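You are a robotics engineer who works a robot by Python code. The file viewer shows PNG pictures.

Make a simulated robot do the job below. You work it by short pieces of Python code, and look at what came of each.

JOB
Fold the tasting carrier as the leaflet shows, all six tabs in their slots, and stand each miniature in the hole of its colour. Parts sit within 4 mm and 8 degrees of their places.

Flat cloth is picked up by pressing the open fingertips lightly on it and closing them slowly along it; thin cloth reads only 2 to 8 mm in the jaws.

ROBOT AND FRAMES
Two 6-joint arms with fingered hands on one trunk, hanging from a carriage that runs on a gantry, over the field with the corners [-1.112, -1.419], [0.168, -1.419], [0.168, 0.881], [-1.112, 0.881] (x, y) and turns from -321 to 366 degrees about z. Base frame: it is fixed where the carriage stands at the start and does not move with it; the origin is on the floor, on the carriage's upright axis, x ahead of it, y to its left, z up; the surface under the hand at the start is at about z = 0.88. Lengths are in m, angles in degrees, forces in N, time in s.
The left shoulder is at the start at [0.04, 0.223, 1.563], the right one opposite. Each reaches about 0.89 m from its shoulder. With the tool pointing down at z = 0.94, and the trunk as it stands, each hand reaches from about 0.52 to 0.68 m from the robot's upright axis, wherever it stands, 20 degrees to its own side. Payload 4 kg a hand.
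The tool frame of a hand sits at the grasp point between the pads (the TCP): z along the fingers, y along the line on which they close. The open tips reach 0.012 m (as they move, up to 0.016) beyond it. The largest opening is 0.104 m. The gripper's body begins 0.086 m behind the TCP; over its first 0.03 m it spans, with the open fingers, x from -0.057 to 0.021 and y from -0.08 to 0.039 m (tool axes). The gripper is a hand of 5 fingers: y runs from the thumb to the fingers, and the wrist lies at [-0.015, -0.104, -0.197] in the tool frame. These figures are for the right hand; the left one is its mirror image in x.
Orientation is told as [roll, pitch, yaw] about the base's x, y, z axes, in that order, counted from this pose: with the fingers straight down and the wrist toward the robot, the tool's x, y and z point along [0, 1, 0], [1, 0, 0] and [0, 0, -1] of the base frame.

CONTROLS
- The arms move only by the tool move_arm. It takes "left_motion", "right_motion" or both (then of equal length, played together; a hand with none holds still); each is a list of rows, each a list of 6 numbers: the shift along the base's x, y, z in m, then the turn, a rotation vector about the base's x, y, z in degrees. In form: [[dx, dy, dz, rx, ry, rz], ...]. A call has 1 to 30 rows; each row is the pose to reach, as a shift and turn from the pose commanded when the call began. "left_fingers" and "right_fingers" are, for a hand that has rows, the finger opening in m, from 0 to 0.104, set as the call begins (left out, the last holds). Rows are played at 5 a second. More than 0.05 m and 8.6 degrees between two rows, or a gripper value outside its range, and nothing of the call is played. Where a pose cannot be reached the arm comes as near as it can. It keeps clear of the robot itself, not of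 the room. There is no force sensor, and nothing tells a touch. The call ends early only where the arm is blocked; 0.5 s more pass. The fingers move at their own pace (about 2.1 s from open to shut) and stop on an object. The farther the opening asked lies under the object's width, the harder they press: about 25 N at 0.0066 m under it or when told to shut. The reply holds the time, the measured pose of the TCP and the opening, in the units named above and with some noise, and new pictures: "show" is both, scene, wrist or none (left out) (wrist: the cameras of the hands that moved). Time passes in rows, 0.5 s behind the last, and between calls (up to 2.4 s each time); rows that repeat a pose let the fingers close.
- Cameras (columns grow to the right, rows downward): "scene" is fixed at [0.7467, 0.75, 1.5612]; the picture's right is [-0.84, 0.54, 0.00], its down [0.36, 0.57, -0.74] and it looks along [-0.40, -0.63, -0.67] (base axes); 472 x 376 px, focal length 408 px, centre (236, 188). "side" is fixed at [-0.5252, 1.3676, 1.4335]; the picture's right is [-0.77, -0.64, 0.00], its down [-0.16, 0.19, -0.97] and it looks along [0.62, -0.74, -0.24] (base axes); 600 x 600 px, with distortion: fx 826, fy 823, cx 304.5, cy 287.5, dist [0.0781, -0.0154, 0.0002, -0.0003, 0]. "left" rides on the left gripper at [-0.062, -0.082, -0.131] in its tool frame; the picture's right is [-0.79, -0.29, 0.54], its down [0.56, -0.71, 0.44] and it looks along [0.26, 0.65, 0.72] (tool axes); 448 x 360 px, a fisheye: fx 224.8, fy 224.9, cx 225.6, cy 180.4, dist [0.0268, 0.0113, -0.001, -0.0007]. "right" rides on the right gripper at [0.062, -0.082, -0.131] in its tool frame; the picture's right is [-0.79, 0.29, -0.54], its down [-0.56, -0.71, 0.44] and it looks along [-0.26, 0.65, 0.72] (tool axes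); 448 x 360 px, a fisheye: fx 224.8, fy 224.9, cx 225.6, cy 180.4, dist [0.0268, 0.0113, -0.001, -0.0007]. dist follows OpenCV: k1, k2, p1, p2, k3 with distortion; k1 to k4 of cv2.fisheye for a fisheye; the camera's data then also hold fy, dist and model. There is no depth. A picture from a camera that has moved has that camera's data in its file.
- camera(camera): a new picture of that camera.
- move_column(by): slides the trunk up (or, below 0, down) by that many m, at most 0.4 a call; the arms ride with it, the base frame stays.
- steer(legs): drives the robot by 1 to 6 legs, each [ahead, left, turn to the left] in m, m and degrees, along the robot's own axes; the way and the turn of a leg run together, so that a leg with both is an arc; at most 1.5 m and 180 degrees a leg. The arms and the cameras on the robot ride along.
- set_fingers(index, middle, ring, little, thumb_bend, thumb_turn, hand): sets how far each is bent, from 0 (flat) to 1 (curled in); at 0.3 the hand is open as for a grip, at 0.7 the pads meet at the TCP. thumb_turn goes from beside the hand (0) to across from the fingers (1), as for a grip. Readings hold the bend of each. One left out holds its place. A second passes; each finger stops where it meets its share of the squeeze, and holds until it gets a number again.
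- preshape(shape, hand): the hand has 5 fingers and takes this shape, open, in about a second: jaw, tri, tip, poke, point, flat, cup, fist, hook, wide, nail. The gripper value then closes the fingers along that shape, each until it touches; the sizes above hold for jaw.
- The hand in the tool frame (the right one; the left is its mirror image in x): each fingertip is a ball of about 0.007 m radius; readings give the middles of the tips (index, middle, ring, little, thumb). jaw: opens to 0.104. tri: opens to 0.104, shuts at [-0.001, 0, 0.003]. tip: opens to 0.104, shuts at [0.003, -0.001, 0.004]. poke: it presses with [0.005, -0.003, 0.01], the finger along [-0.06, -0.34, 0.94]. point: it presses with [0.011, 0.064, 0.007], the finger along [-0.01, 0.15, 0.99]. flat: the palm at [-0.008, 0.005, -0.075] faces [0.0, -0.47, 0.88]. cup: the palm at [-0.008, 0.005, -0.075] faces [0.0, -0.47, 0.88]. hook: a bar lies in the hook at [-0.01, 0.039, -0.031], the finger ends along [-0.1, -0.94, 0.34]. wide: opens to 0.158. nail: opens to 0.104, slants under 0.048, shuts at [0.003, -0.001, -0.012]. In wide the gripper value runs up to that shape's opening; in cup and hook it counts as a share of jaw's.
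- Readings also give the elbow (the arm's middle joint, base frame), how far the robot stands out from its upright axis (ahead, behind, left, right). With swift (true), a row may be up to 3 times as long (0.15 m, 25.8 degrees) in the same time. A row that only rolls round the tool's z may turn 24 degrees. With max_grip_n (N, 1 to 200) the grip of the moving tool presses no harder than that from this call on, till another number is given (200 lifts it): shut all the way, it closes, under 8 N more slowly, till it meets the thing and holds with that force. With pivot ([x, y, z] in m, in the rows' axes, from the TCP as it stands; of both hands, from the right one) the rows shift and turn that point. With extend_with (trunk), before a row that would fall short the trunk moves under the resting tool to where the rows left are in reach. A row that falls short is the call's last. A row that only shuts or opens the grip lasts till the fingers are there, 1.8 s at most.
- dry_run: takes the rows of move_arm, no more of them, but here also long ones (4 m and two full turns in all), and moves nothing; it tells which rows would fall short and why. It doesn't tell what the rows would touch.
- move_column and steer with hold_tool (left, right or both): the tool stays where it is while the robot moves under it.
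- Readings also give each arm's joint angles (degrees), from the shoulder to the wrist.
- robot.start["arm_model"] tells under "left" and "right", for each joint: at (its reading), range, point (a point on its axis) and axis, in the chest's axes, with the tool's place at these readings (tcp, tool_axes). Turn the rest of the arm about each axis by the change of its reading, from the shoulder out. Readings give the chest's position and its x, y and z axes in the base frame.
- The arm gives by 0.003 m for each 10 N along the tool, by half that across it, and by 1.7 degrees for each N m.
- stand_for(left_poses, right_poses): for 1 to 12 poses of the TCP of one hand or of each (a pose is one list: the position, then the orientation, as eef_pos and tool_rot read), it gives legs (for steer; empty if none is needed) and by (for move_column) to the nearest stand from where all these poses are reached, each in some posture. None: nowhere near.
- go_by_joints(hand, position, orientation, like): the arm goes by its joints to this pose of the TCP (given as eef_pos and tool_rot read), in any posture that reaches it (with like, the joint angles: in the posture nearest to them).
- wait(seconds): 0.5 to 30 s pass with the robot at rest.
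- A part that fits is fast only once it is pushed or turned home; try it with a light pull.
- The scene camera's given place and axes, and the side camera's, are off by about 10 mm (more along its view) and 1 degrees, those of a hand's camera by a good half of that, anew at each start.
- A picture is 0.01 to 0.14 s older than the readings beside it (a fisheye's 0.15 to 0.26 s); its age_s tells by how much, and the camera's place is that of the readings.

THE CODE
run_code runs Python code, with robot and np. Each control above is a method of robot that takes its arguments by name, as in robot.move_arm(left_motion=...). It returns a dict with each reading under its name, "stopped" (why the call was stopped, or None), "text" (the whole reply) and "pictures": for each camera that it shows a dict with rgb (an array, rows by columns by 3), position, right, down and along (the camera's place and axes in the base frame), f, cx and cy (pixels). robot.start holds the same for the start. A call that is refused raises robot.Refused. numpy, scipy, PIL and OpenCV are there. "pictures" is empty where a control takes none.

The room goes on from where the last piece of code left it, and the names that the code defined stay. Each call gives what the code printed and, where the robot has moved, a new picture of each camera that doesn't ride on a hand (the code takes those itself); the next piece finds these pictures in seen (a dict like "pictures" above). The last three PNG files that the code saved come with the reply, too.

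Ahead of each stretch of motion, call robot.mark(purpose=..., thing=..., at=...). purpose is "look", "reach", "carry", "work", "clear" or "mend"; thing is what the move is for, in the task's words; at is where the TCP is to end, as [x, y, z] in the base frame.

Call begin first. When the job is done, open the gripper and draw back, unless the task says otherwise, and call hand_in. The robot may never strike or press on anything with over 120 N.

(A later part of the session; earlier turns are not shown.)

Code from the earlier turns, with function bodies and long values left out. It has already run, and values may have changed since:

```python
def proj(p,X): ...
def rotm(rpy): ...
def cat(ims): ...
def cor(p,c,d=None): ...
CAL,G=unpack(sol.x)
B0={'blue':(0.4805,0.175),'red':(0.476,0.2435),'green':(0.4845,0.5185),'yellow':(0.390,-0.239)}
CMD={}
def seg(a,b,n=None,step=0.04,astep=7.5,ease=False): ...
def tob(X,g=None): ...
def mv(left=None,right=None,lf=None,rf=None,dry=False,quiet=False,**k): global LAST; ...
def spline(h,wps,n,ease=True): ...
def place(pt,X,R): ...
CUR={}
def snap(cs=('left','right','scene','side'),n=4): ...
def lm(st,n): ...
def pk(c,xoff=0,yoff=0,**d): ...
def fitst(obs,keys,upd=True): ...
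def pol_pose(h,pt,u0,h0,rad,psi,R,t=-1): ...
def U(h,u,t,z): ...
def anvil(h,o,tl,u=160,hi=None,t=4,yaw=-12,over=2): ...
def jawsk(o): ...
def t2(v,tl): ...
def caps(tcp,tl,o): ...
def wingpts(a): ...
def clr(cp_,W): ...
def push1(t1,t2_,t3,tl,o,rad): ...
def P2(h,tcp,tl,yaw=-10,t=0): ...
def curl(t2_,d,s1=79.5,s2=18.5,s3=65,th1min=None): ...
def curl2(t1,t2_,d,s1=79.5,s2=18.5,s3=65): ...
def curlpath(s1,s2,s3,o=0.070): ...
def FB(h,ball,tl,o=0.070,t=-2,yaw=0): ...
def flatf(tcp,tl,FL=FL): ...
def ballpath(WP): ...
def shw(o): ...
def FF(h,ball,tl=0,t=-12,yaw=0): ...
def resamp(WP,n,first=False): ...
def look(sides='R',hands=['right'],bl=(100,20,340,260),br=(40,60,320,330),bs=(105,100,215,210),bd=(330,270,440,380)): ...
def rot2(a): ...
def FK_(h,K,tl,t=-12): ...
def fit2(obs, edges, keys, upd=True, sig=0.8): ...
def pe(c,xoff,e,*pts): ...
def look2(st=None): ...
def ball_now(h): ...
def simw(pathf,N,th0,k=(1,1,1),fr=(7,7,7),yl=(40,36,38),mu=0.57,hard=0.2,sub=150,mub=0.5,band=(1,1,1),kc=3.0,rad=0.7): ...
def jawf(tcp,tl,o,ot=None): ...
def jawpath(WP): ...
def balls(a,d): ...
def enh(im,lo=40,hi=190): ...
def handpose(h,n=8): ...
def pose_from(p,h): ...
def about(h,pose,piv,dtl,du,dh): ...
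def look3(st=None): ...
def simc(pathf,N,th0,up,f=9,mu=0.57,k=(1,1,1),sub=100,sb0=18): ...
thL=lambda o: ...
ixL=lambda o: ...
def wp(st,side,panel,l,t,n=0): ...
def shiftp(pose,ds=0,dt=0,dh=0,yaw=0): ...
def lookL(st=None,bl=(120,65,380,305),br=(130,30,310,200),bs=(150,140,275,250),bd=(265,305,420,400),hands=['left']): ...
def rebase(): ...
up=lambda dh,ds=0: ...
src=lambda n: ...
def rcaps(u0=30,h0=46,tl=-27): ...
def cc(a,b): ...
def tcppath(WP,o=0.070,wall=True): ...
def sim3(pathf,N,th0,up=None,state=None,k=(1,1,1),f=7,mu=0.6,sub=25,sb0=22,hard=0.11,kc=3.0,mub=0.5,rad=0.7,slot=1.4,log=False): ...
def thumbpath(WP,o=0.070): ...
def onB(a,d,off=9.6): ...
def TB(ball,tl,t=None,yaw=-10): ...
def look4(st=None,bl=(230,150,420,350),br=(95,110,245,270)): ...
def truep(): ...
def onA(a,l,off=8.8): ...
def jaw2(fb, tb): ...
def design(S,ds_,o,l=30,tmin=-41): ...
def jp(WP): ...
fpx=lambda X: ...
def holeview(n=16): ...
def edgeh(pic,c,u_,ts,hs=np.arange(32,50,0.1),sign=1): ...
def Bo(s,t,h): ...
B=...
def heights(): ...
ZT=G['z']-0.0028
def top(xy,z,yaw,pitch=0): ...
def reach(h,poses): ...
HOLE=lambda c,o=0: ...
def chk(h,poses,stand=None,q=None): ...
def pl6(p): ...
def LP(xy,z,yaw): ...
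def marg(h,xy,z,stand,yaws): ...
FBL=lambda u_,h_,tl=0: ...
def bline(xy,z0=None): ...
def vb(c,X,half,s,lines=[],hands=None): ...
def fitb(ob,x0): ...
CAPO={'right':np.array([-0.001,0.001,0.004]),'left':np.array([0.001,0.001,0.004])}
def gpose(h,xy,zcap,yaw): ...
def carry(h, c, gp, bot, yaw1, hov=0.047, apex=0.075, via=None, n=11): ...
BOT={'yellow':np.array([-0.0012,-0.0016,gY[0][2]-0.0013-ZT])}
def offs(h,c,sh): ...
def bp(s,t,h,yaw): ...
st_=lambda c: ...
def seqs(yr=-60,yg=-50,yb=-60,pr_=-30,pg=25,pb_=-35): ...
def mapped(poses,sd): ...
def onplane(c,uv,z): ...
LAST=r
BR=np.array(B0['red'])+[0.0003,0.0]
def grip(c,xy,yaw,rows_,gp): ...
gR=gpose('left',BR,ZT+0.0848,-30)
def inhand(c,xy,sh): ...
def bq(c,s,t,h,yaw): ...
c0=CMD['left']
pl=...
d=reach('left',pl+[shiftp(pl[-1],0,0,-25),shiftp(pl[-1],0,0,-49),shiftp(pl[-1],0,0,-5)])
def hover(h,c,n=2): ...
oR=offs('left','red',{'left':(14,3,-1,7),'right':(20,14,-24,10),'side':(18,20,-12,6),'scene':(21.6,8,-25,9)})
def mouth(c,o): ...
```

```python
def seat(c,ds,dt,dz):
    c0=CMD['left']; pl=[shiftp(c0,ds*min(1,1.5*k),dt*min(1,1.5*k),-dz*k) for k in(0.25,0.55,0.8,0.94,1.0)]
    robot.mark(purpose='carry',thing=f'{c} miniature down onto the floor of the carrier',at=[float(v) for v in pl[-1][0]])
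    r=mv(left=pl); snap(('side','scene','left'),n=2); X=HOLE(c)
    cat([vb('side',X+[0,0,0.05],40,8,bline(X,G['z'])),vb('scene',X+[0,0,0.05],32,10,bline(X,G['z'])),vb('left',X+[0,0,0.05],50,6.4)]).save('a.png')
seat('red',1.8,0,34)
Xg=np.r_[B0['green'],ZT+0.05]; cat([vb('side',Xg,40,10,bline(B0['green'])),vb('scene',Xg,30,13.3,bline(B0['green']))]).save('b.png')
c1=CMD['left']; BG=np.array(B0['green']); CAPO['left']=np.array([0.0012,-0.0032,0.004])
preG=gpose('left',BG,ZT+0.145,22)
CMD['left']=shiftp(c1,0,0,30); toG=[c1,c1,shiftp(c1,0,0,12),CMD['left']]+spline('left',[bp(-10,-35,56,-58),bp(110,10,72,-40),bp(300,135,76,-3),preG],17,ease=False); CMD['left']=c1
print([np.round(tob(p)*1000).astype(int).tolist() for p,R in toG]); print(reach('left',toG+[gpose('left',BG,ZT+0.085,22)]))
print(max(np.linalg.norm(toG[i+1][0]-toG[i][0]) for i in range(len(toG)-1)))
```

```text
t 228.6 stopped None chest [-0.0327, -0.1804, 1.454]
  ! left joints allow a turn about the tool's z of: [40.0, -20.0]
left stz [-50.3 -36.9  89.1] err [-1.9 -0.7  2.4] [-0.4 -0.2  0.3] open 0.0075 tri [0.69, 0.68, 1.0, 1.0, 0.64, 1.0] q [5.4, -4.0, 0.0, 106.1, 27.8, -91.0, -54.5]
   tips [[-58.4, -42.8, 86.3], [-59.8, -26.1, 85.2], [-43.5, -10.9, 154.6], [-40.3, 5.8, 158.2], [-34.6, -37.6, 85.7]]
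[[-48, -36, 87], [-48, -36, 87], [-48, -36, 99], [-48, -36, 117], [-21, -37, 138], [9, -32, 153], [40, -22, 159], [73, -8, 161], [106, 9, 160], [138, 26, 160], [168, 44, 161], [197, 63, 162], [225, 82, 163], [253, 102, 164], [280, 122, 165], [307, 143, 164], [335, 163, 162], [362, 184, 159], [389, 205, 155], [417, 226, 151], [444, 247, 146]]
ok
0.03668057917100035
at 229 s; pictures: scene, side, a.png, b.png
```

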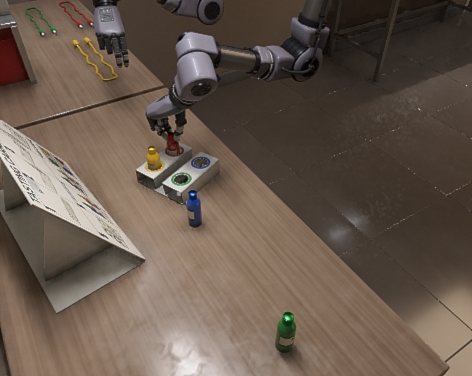

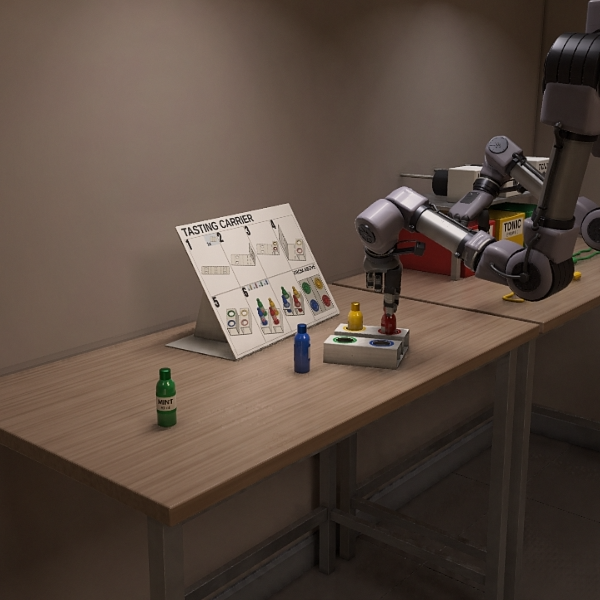

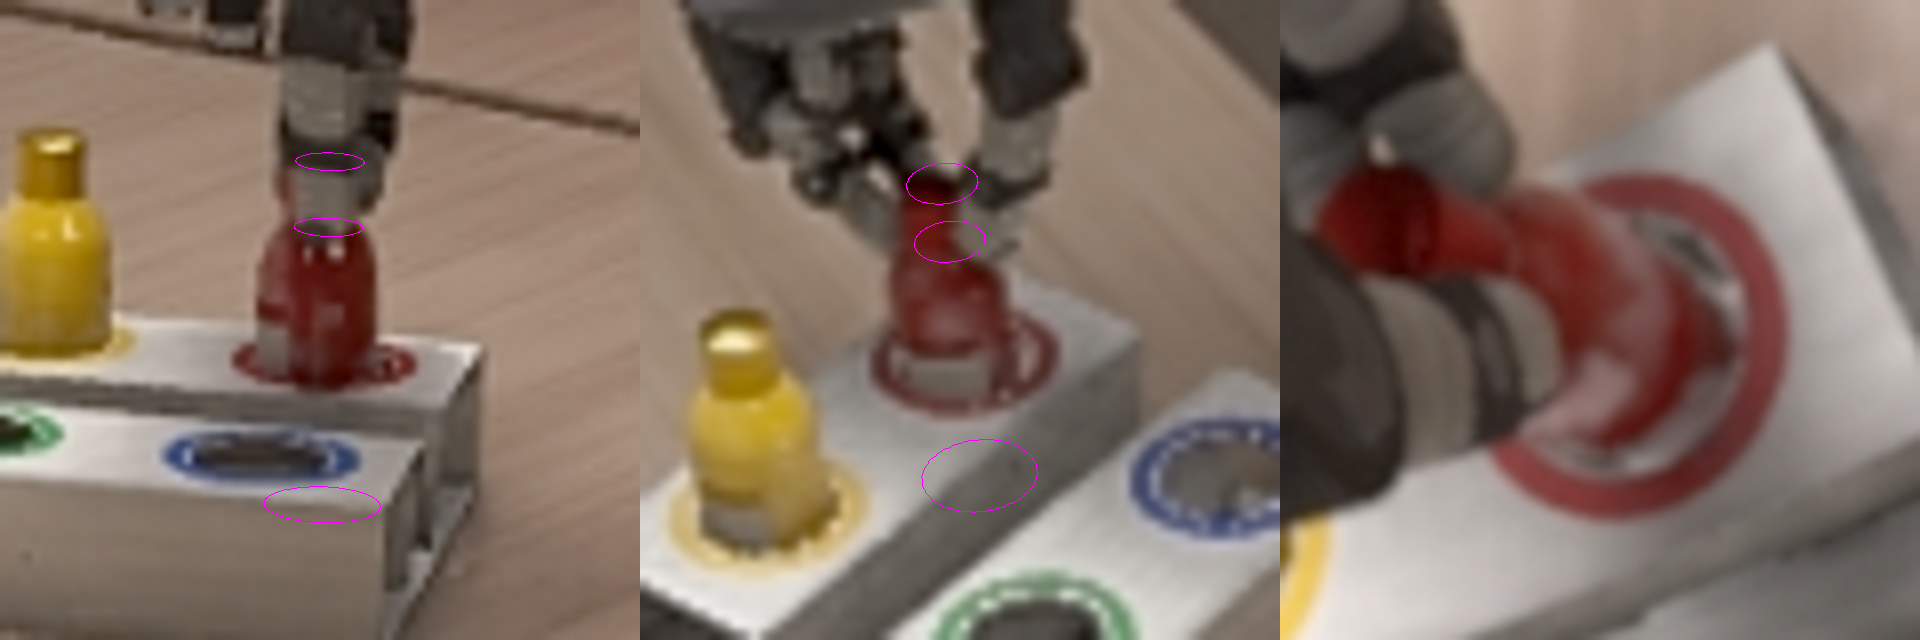

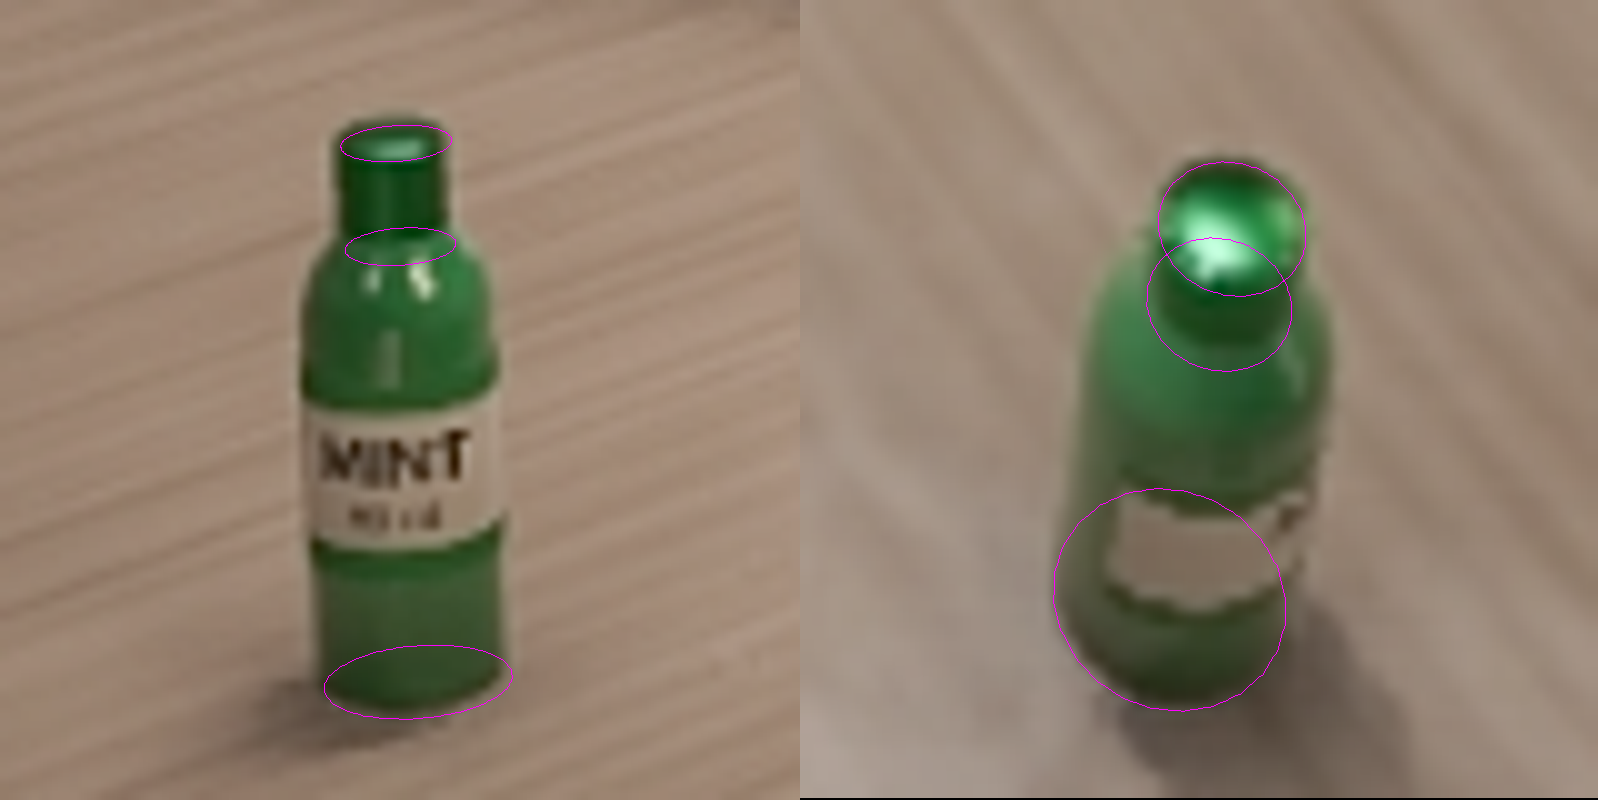

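```python
robot.mark(purpose='clear',thing='red miniature: let go',at=[float(v) for v in toG[3][0]])
CMD['left']=shiftp(c1,0,0,30); fly=spline('left',[bp(-10,-35,56,-58),bp(110,10,72,-40),bp(300,135,76,-3),preG],15,ease=False); CMD['left']=c1
mv(left=toG[:4]+fly[:0],lf=0.045,quiet=True) if False else None
robot.mark(purpose='reach',thing='green miniature (after letting go of the red one)',at=[float(v) for v in preG[0]-[0,0,0.06]])
r=mv(left=toG[:4]+fly,lf=0.045)
snap(n=2); X=HOLE('red')
cat([vb('side',X+[0,0,0.05],40,8,bline(X,G['z'])),vb('scene',X+[0,0,0.05],32,10,bline(X,G['z'])),vb('right',X+[0,0,0.05],40,8,bline(X,G['z']))]).save('a.png')
cat([vb('left',Xg,40,8,bline(BG)),vb('side',Xg,40,8,bline(BG)),vb('scene',Xg,32,10,bline(BG))]).save('b.png')
```

```text
t 234.4 stopped None chest [-0.0327, -0.1805, 1.4538]
  ! left joints allow a turn about the tool's z of: [20.0, -80.0]
left stz [443.9 246.4 146.1] err [-0.3 -0.9 -0.1] [ 0.  -0.1  0. ] open 0.0427 tri [0.52, 0.53, 0.95, 0.96, 0.54, 1.0] q [18.0, 51.4, 0.0, 58.8, 47.3, -50.5, 1.4]
   tips [[435.2, 275.7, 142.1], [453.3, 275.1, 141.9], [469.6, 240.6, 202.3], [485.8, 237.2, 208.5], [444.7, 214.9, 142.5]]
at 234 s; pictures: scene, side, a.png, b.png
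```

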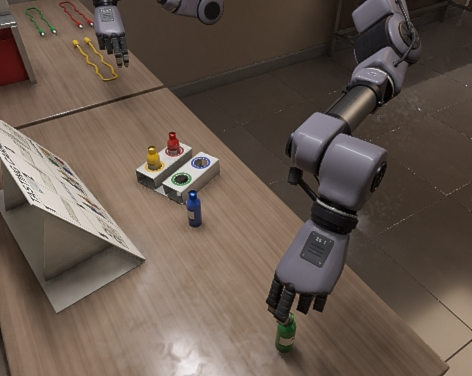

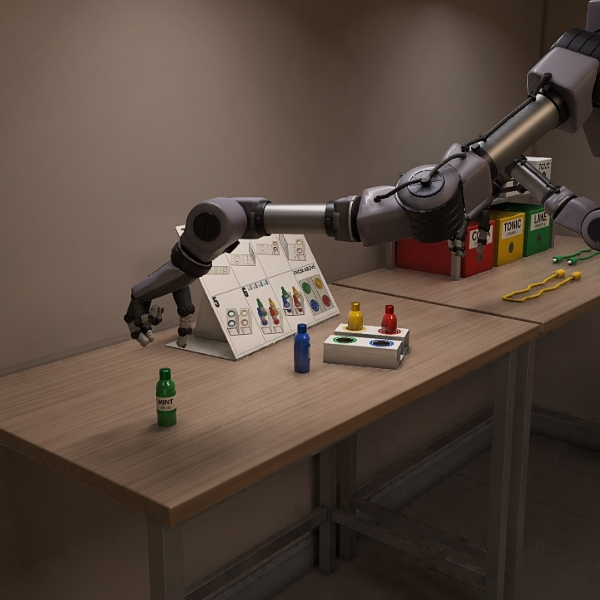

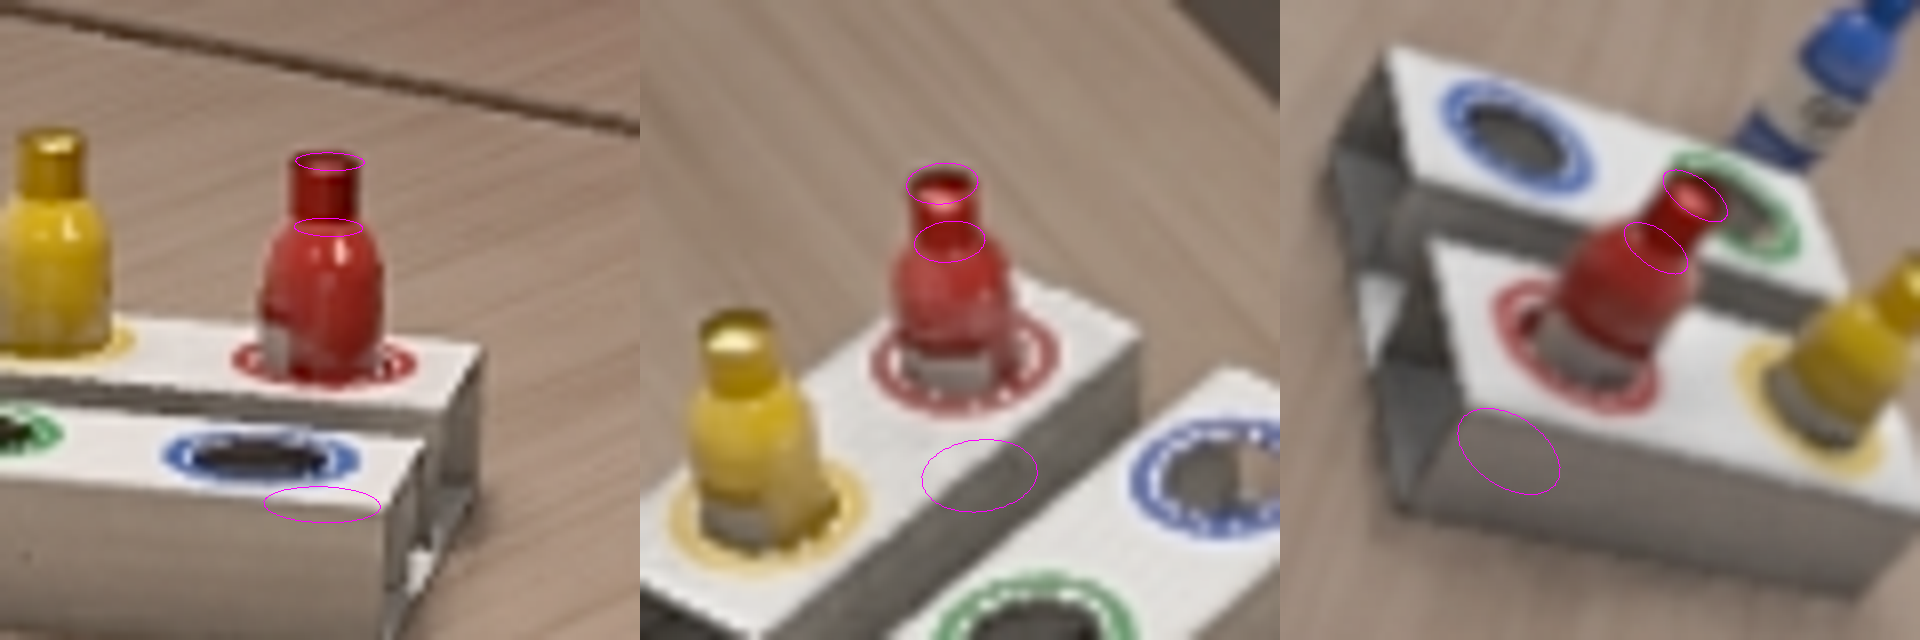

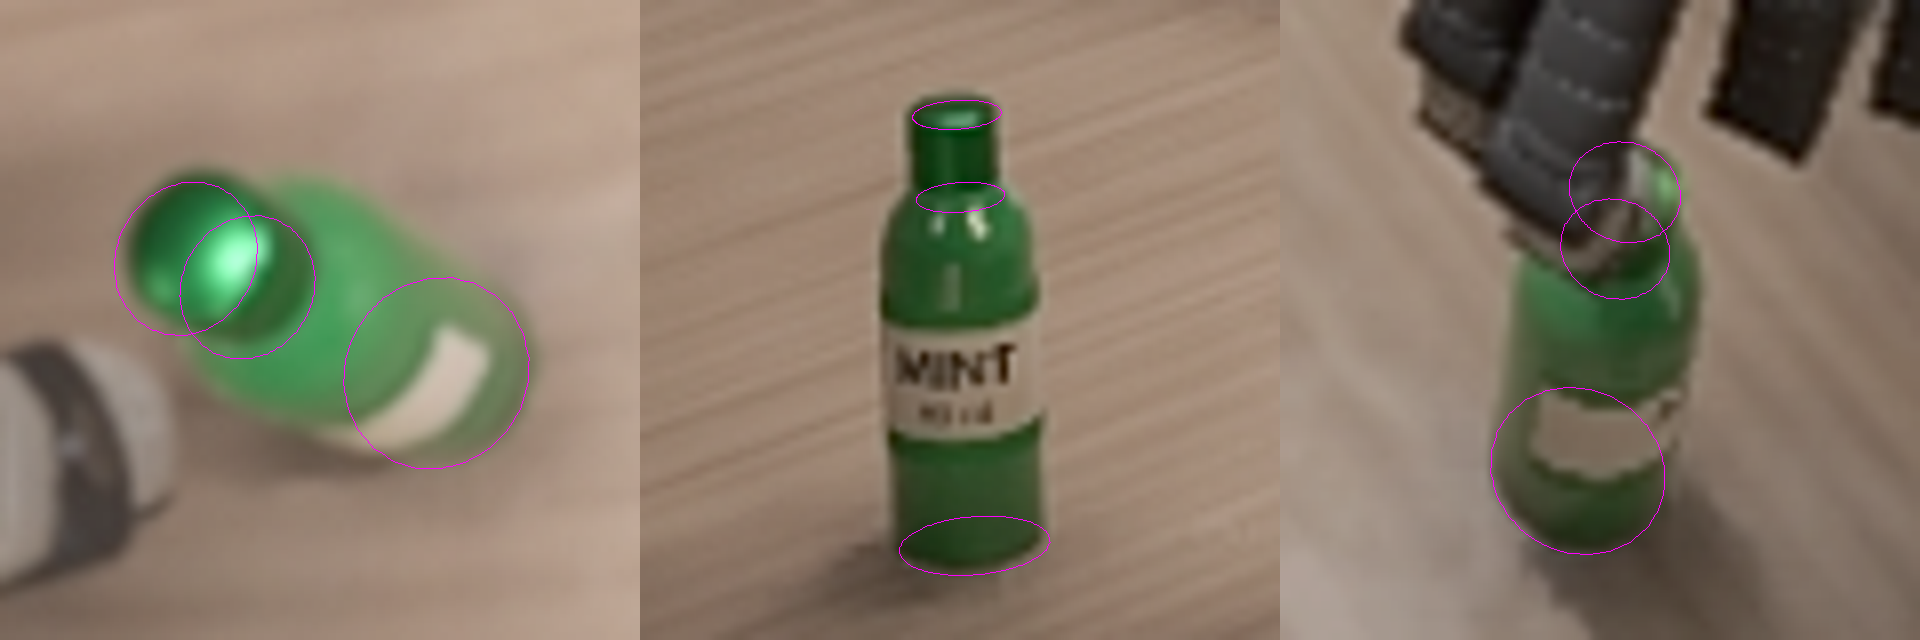

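```python
BG=fitb([('left',0,0.095,(200,247)),('left',0,0,(446,365)),('side',640,0.095,(953,112))],BG) if (vb('left',Xg,40,8),vb('side',Xg,40,8)) else None
gG=gpose('left',BG,ZT+0.085,22)
grip('green',BG,22,seg(CMD['left'],gG,5,ease=True),gG)
```

```text
[0.4858 0.5169] [ 1.3 -1.6] [-0.4 -0.2 -0.3 -0.2  0.9 -0.1]
t 235.8 stopped None chest [-0.0327, -0.1805, 1.4538]
  ! left joints allow a turn about the tool's z of: [10.0, -70.0]
left stz [442.  247.2  87.8] err [-0.3 -0.7  1.6] [ 0.1 -0.1  0. ] open 0.0355 tri [0.56, 0.56, 0.95, 0.96, 0.56, 1.0] q [25.0, 45.2, 0.0, 44.0, 46.0, -43.6, -8.9]
   tips [[432.8, 272.2, 84.7], [451.2, 272.7, 84.4], [468.2, 240.3, 143.4], [484.6, 238.9, 148.8], [443.0, 221.3, 85.3]]
err [-0.5 -0.5  1.6]
t 237.3 stopped None chest [-0.0327, -0.1804, 1.4538]
  ! left joints allow a turn about the tool's z of: [10.0, -70.0]
left stz [442.2 247.5  87.6] err [-0.1 -0.3  1.4] [ 0.2 -0.1  0. ] open 0.01 tri [0.69, 0.67, 0.96, 0.97, 0.63, 1.0] q [25.2, 45.1, 0.0, 43.8, 45.9, -43.5, -9.0]
   tips [[436.1, 255.6, 83.3], [451.7, 259.1, 83.9], [468.3, 240.2, 145.0], [484.4, 239.5, 152.3], [442.4, 231.4, 84.8]]
[[-0.0058, 0.0083, 0.0043], [0.0099, 0.0113, 0.0038], [0.026, -0.0079, -0.0574], [0.0421, -0.009, -0.0646], [-0.0003, -0.0161, 0.0028]]
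at 237 s; pictures: scene, side, a.png
```

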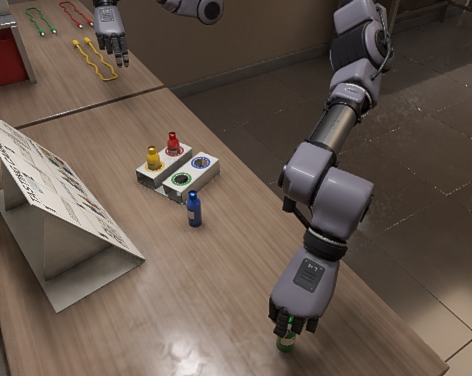

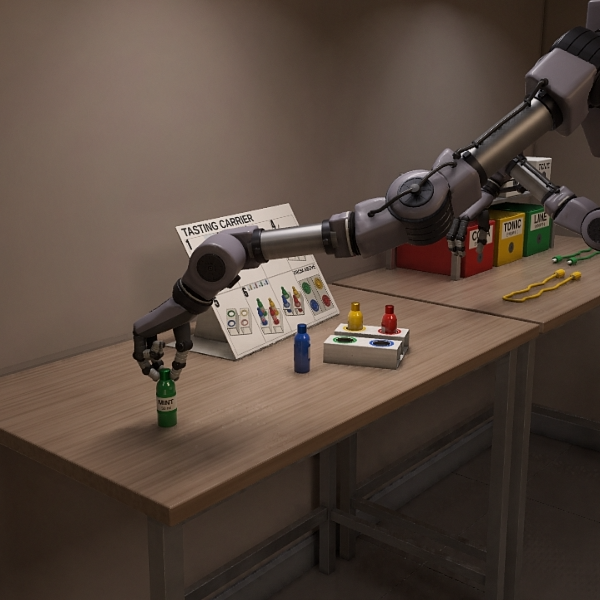

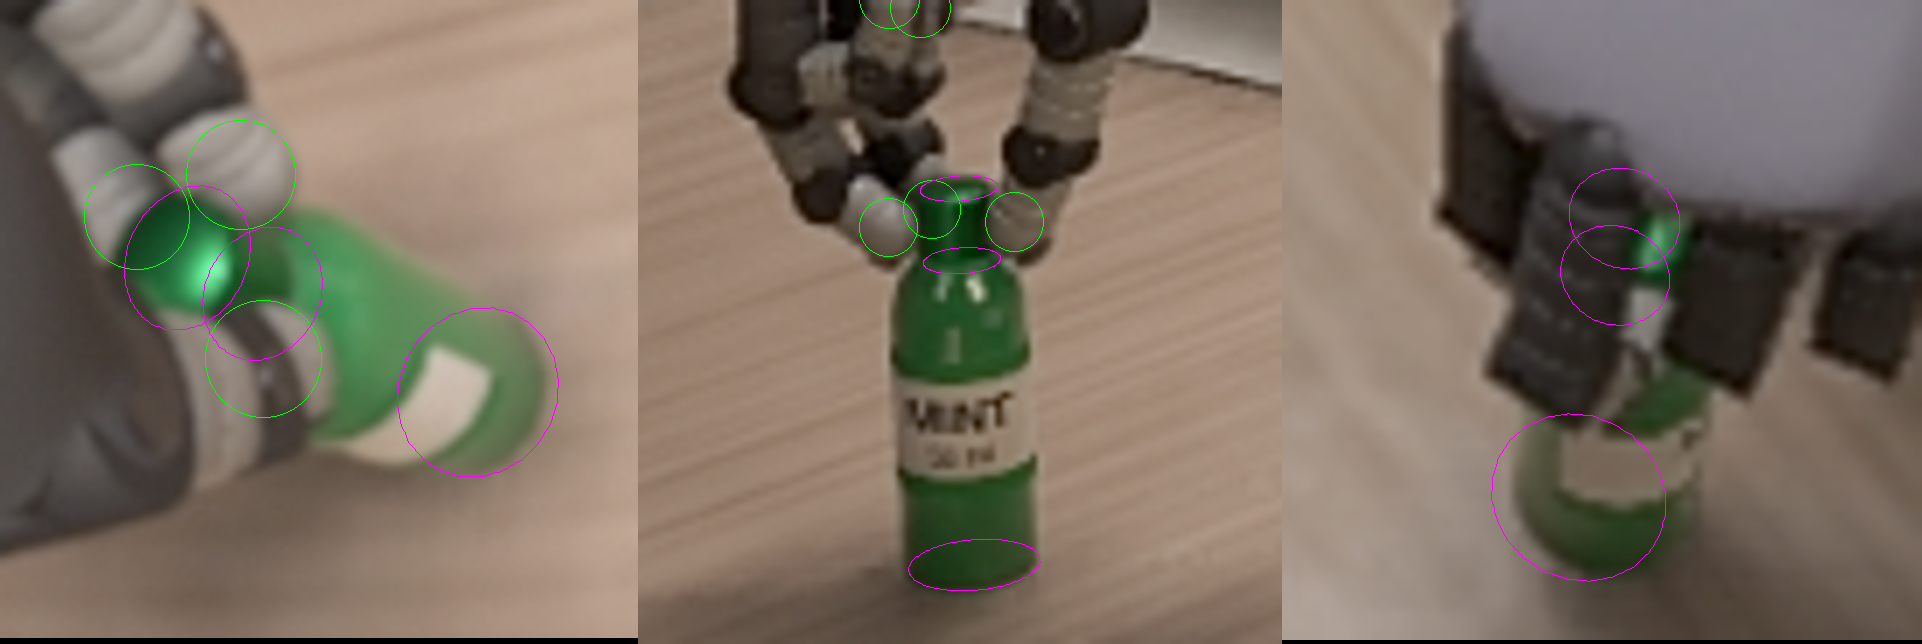

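```python
inhand('green',BG,{'left':(5.8,-6,-2,2),'side':(7,-4,-2,4),'scene':(10,22,-4,14)})
c0=CMD['left']
pl=spline('left',[shiftp(c0,-1,-1,22),bq('green',330,130,58,-2),bq('green',205,42,62,-27),bq('green',112,22,59,-45),bq('green',45,39.3,47,-53)],17)
print([np.round(tob(p+R@BOT['green'])*1000).astype(int).tolist() for p,R in pl])
d=reach('left',pl+[shiftp(pl[-1],0,0,-25),shiftp(pl[-1],0,0,-49),shiftp(pl[-1],0,0,-5)]); print(d)
if d=='ok':
    robot.mark(purpose='carry',thing='green miniature to the green hole',at=[float(v) for v in pl[-1][0]-[0,0,0.047]])
    r=mv(left=pl); hover('left','green')
```

```text
shift [0.3 0.8 0.9] res [-0.1  0.2  0.1 -0.1 -1.4  0.5] in hand [ 1.8 -2.6 90.4]
[[443, 244, 17], [437, 238, 36], [424, 224, 50], [403, 203, 57], [377, 176, 60], [347, 146, 59], [317, 118, 58], [288, 94, 58], [260, 73, 59], [232, 56, 61], [203, 41, 62], [174, 30, 63], [144, 23, 62], [116, 22, 59], [89, 26, 56], [66, 32, 51], [45, 39, 47]]
ok
t 241.2 stopped None chest [-0.0328, -0.1803, 1.4538]
  ! left joints allow a turn about the tool's z of: [50.0, -80.0]
left stz [ 41.9  39.1 137. ] err [-0.2  1.  -0.4] [-0.1  0.   0.1] open 0.0074 tri [0.69, 0.67, 1.0, 1.0, 0.64, 1.0] q [8.1, 17.8, 0.0, 108.4, 44.5, -87.3, -38.6]
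   tips [[33.1, 34.6, 132.3], [33.2, 51.4, 133.2], [52.0, 64.1, 202.7], [59.9, 79.4, 206.8], [56.5, 35.3, 133.9]]
bottom - hole (s,t,h) [-0.4  2.2  6.6]
at 241 s; pictures: scene, side, a.png, b.png
```

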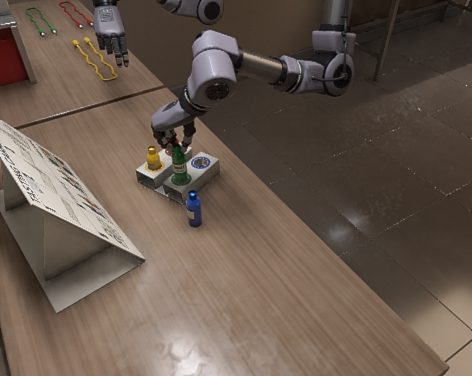

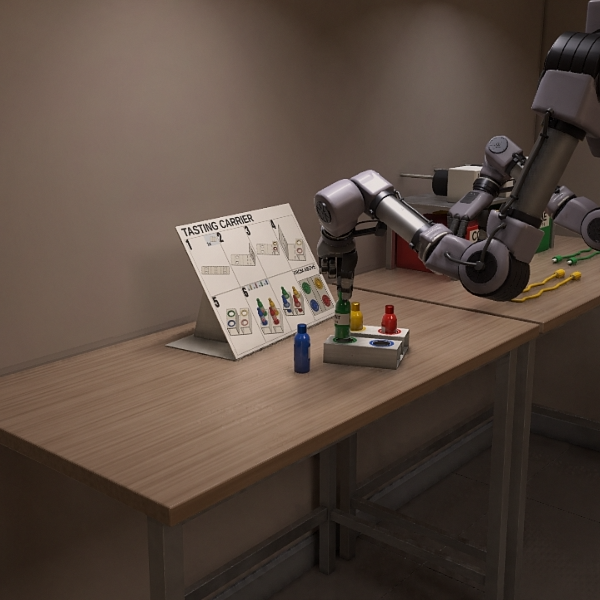

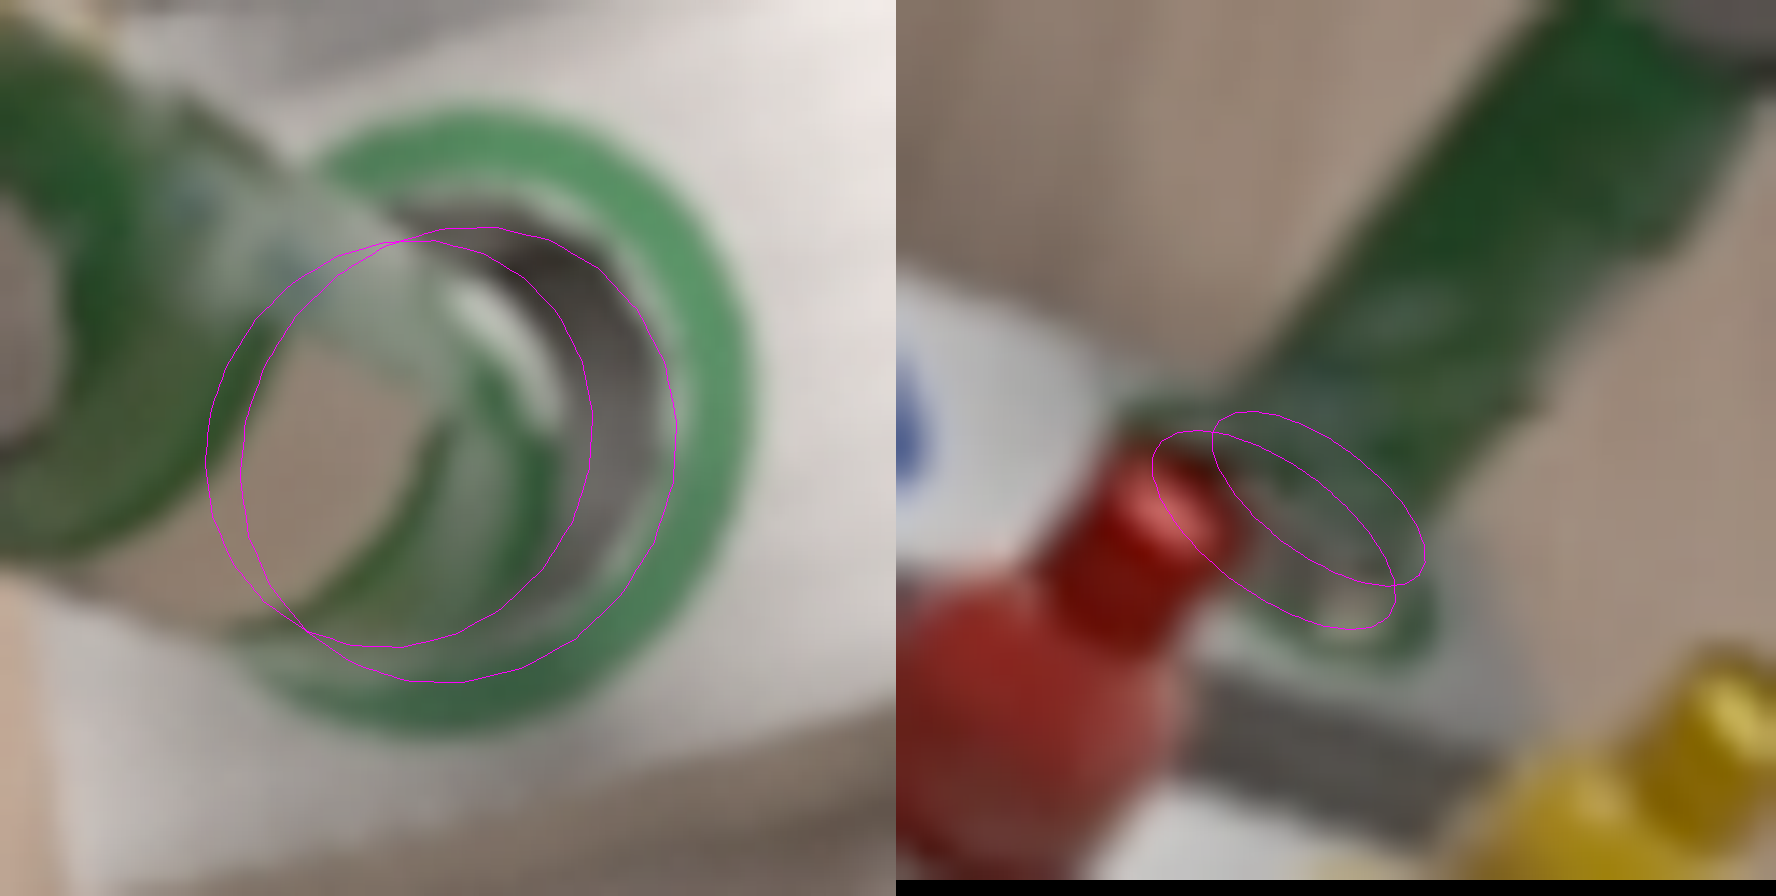

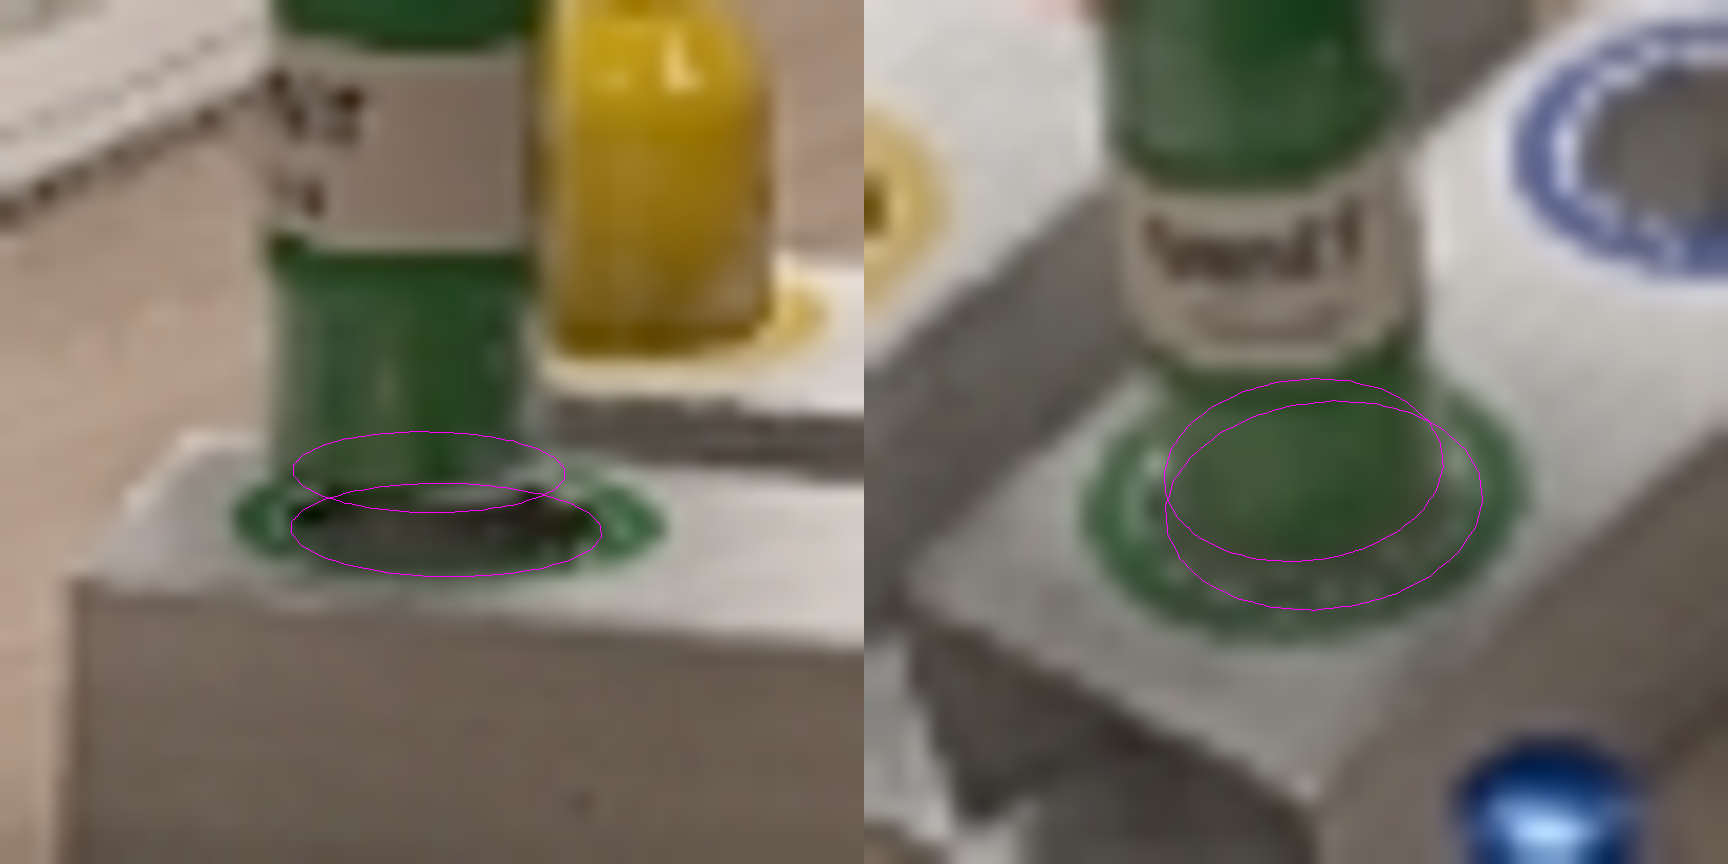

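```python
oG=offs('left','green',{'left':(14,-22,32,7),'right':(20,10,-25,20),'side':(18,-27,-12,6),'scene':(21.6,14,-10,12)})
print(oG)
```

```text
left px per mm (s,t,h) [[2.5, 12.7], [-12.3, 3.6], [-4.9, -2.1]]
right px per mm (s,t,h) [[-2.1, -5.2], [6.6, 2.3], [4.5, -5.7]]
side px per mm (s,t,h) [[-2.1, 2.5], [-8.6, -0.7], [0.1, -8.4]]
scene px per mm (s,t,h) [[6.9, 3.3], [-5.8, 4.9], [-0.8, -6.8]]
shift [2.7 1.7 2.2] res [-0.4  0.4  0.3  0.1  1.2 -0.2 -0.6  1. ] => bottom - hole [2.3 3.8 8.8]
[2.2973178  3.82690387 8.84340864]
at 241 s; pictures: none, as the robot has not moved
```

```python
c0=CMD['left']
pl=[shiftp(c0,-2.3*k,-3.9*k,-z_) for k,z_ in [(0.7,0.5),(1,2.8),(1,7),(1,14)]]
robot.mark(purpose='carry',thing='green miniature into the green hole',at=[float(v) for v in pl[-1][0]-[0,0,0.033]])
r=mv(left=pl); hover('left','green')
```

```text
t 242.4 stopped None chest [-0.0323, -0.1805, 1.454]
  ! left joints allow a turn about the tool's z of: [50.0, -80.0]
left stz [ 37.6  35.8 127.3] err [-2.2  1.6  3.9] [-0.3 -0.1  0.1] open 0.0082 tri [0.68, 0.67, 1.0, 1.0, 0.64, 1.0] q [7.2, 16.8, 0.0, 107.9, 43.5, -86.1, -39.7]
   tips [[28.8, 31.3, 122.6], [28.8, 48.0, 123.6], [47.9, 60.7, 193.0], [55.8, 76.0, 197.1], [51.9, 33.2, 125.2]]
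bottom - hole (s,t,h) [-5.  -1.1 -3.1]
at 242 s; pictures: scene, side, a.png, b.png
```

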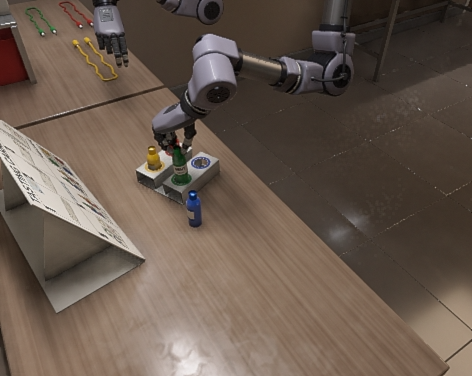

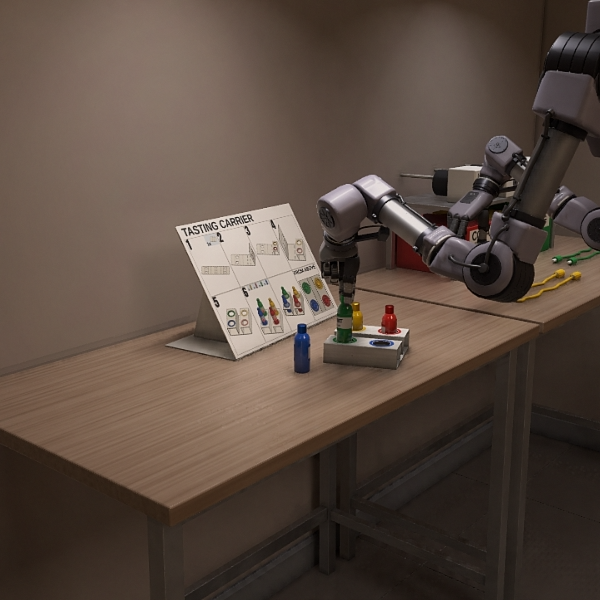

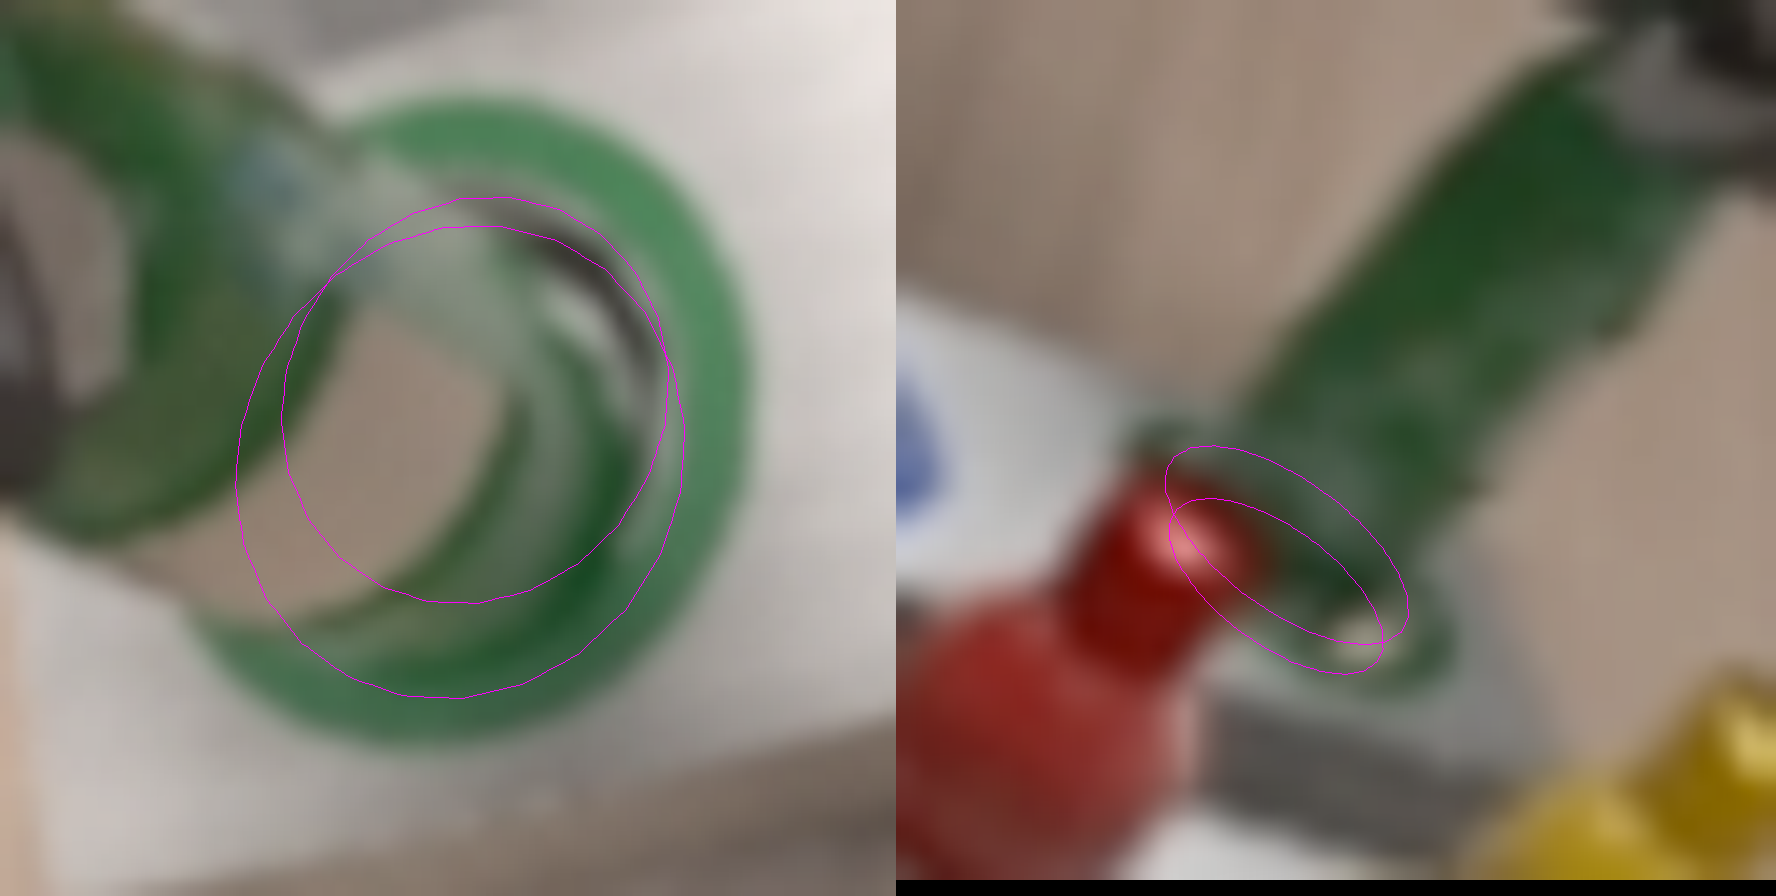

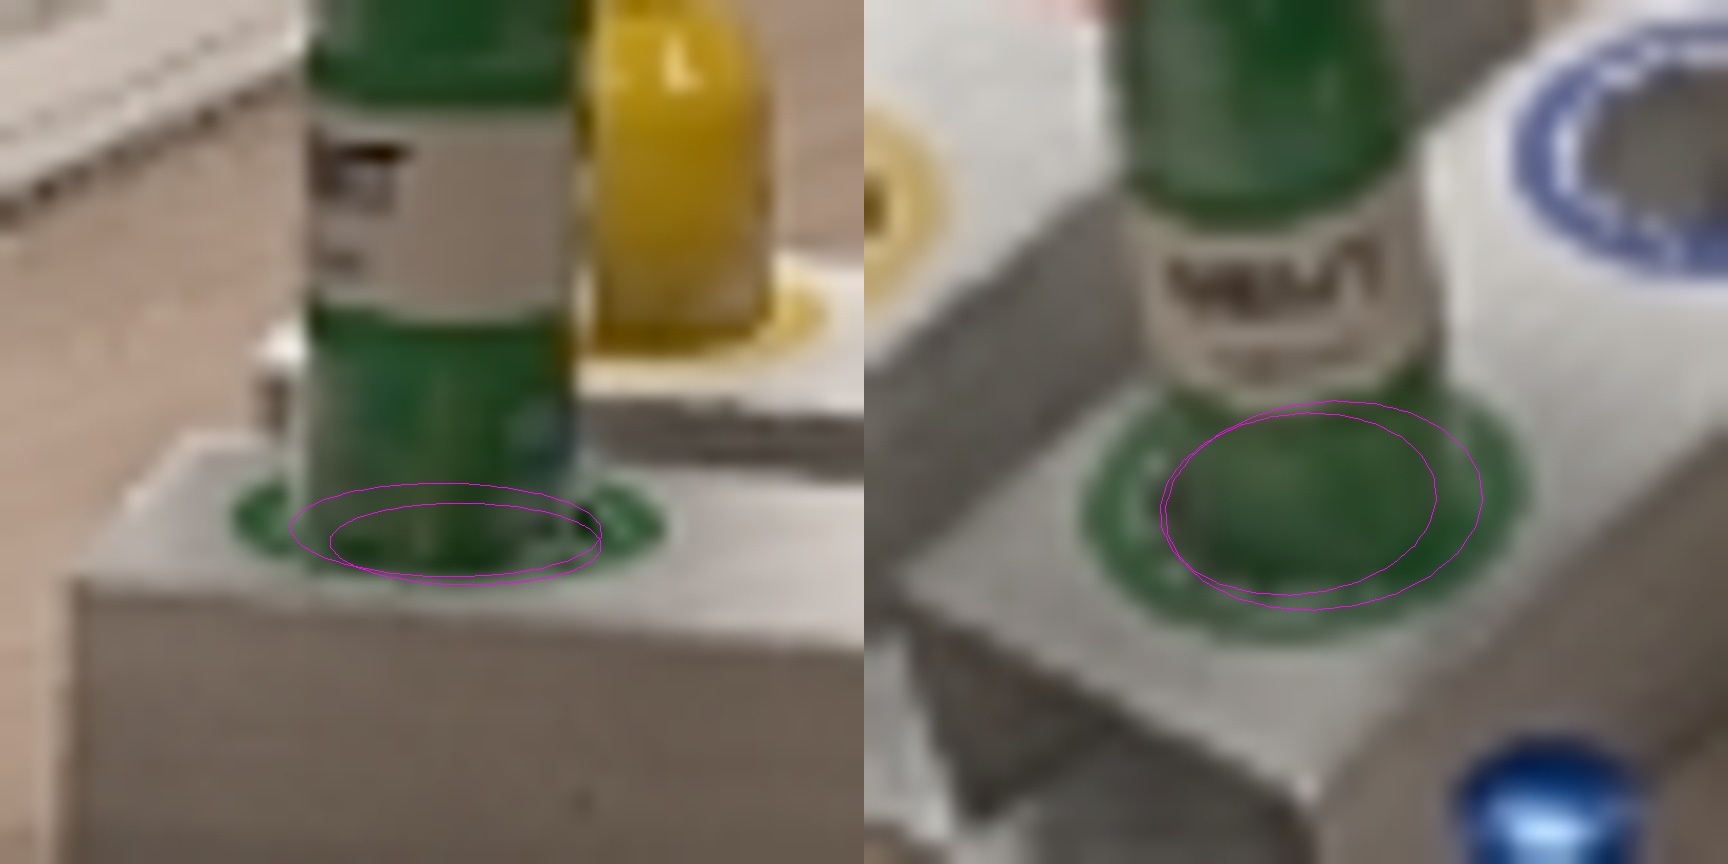

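```python
c0=CMD['left']
pl=[shiftp(c0,0,0,4),shiftp(c0,-1,-0.2,7),shiftp(c0,-3.5,-0.6,7.5)]
robot.mark(purpose='mend',thing='green miniature: off the rim, over the middle of its hole',at=[float(v) for v in pl[-1][0]])
r=mv(left=pl); hover('left','green',n=3)
```

```text
t 243.4 stopped None chest [-0.0328, -0.1806, 1.4538]
  ! left joints allow a turn about the tool's z of: [50.0, -70.0]
left stz [ 35.6  33.3 130.8] err [-0.7 -0.3 -0.1] [-0.3  0.1  0.3] open 0.0082 tri [0.69, 0.67, 1.0, 1.0, 0.64, 1.0] q [7.4, 16.3, 0.0, 108.6, 43.0, -87.0, -39.1]
   tips [[26.8, 28.8, 126.1], [26.9, 45.6, 127.0], [46.0, 58.4, 196.4], [53.9, 73.7, 200.5], [50.0, 30.2, 128.1]]
bottom - hole (s,t,h) [-6.9 -3.9  0.4]
at 243 s; pictures: scene, side, a.png, b.png
```

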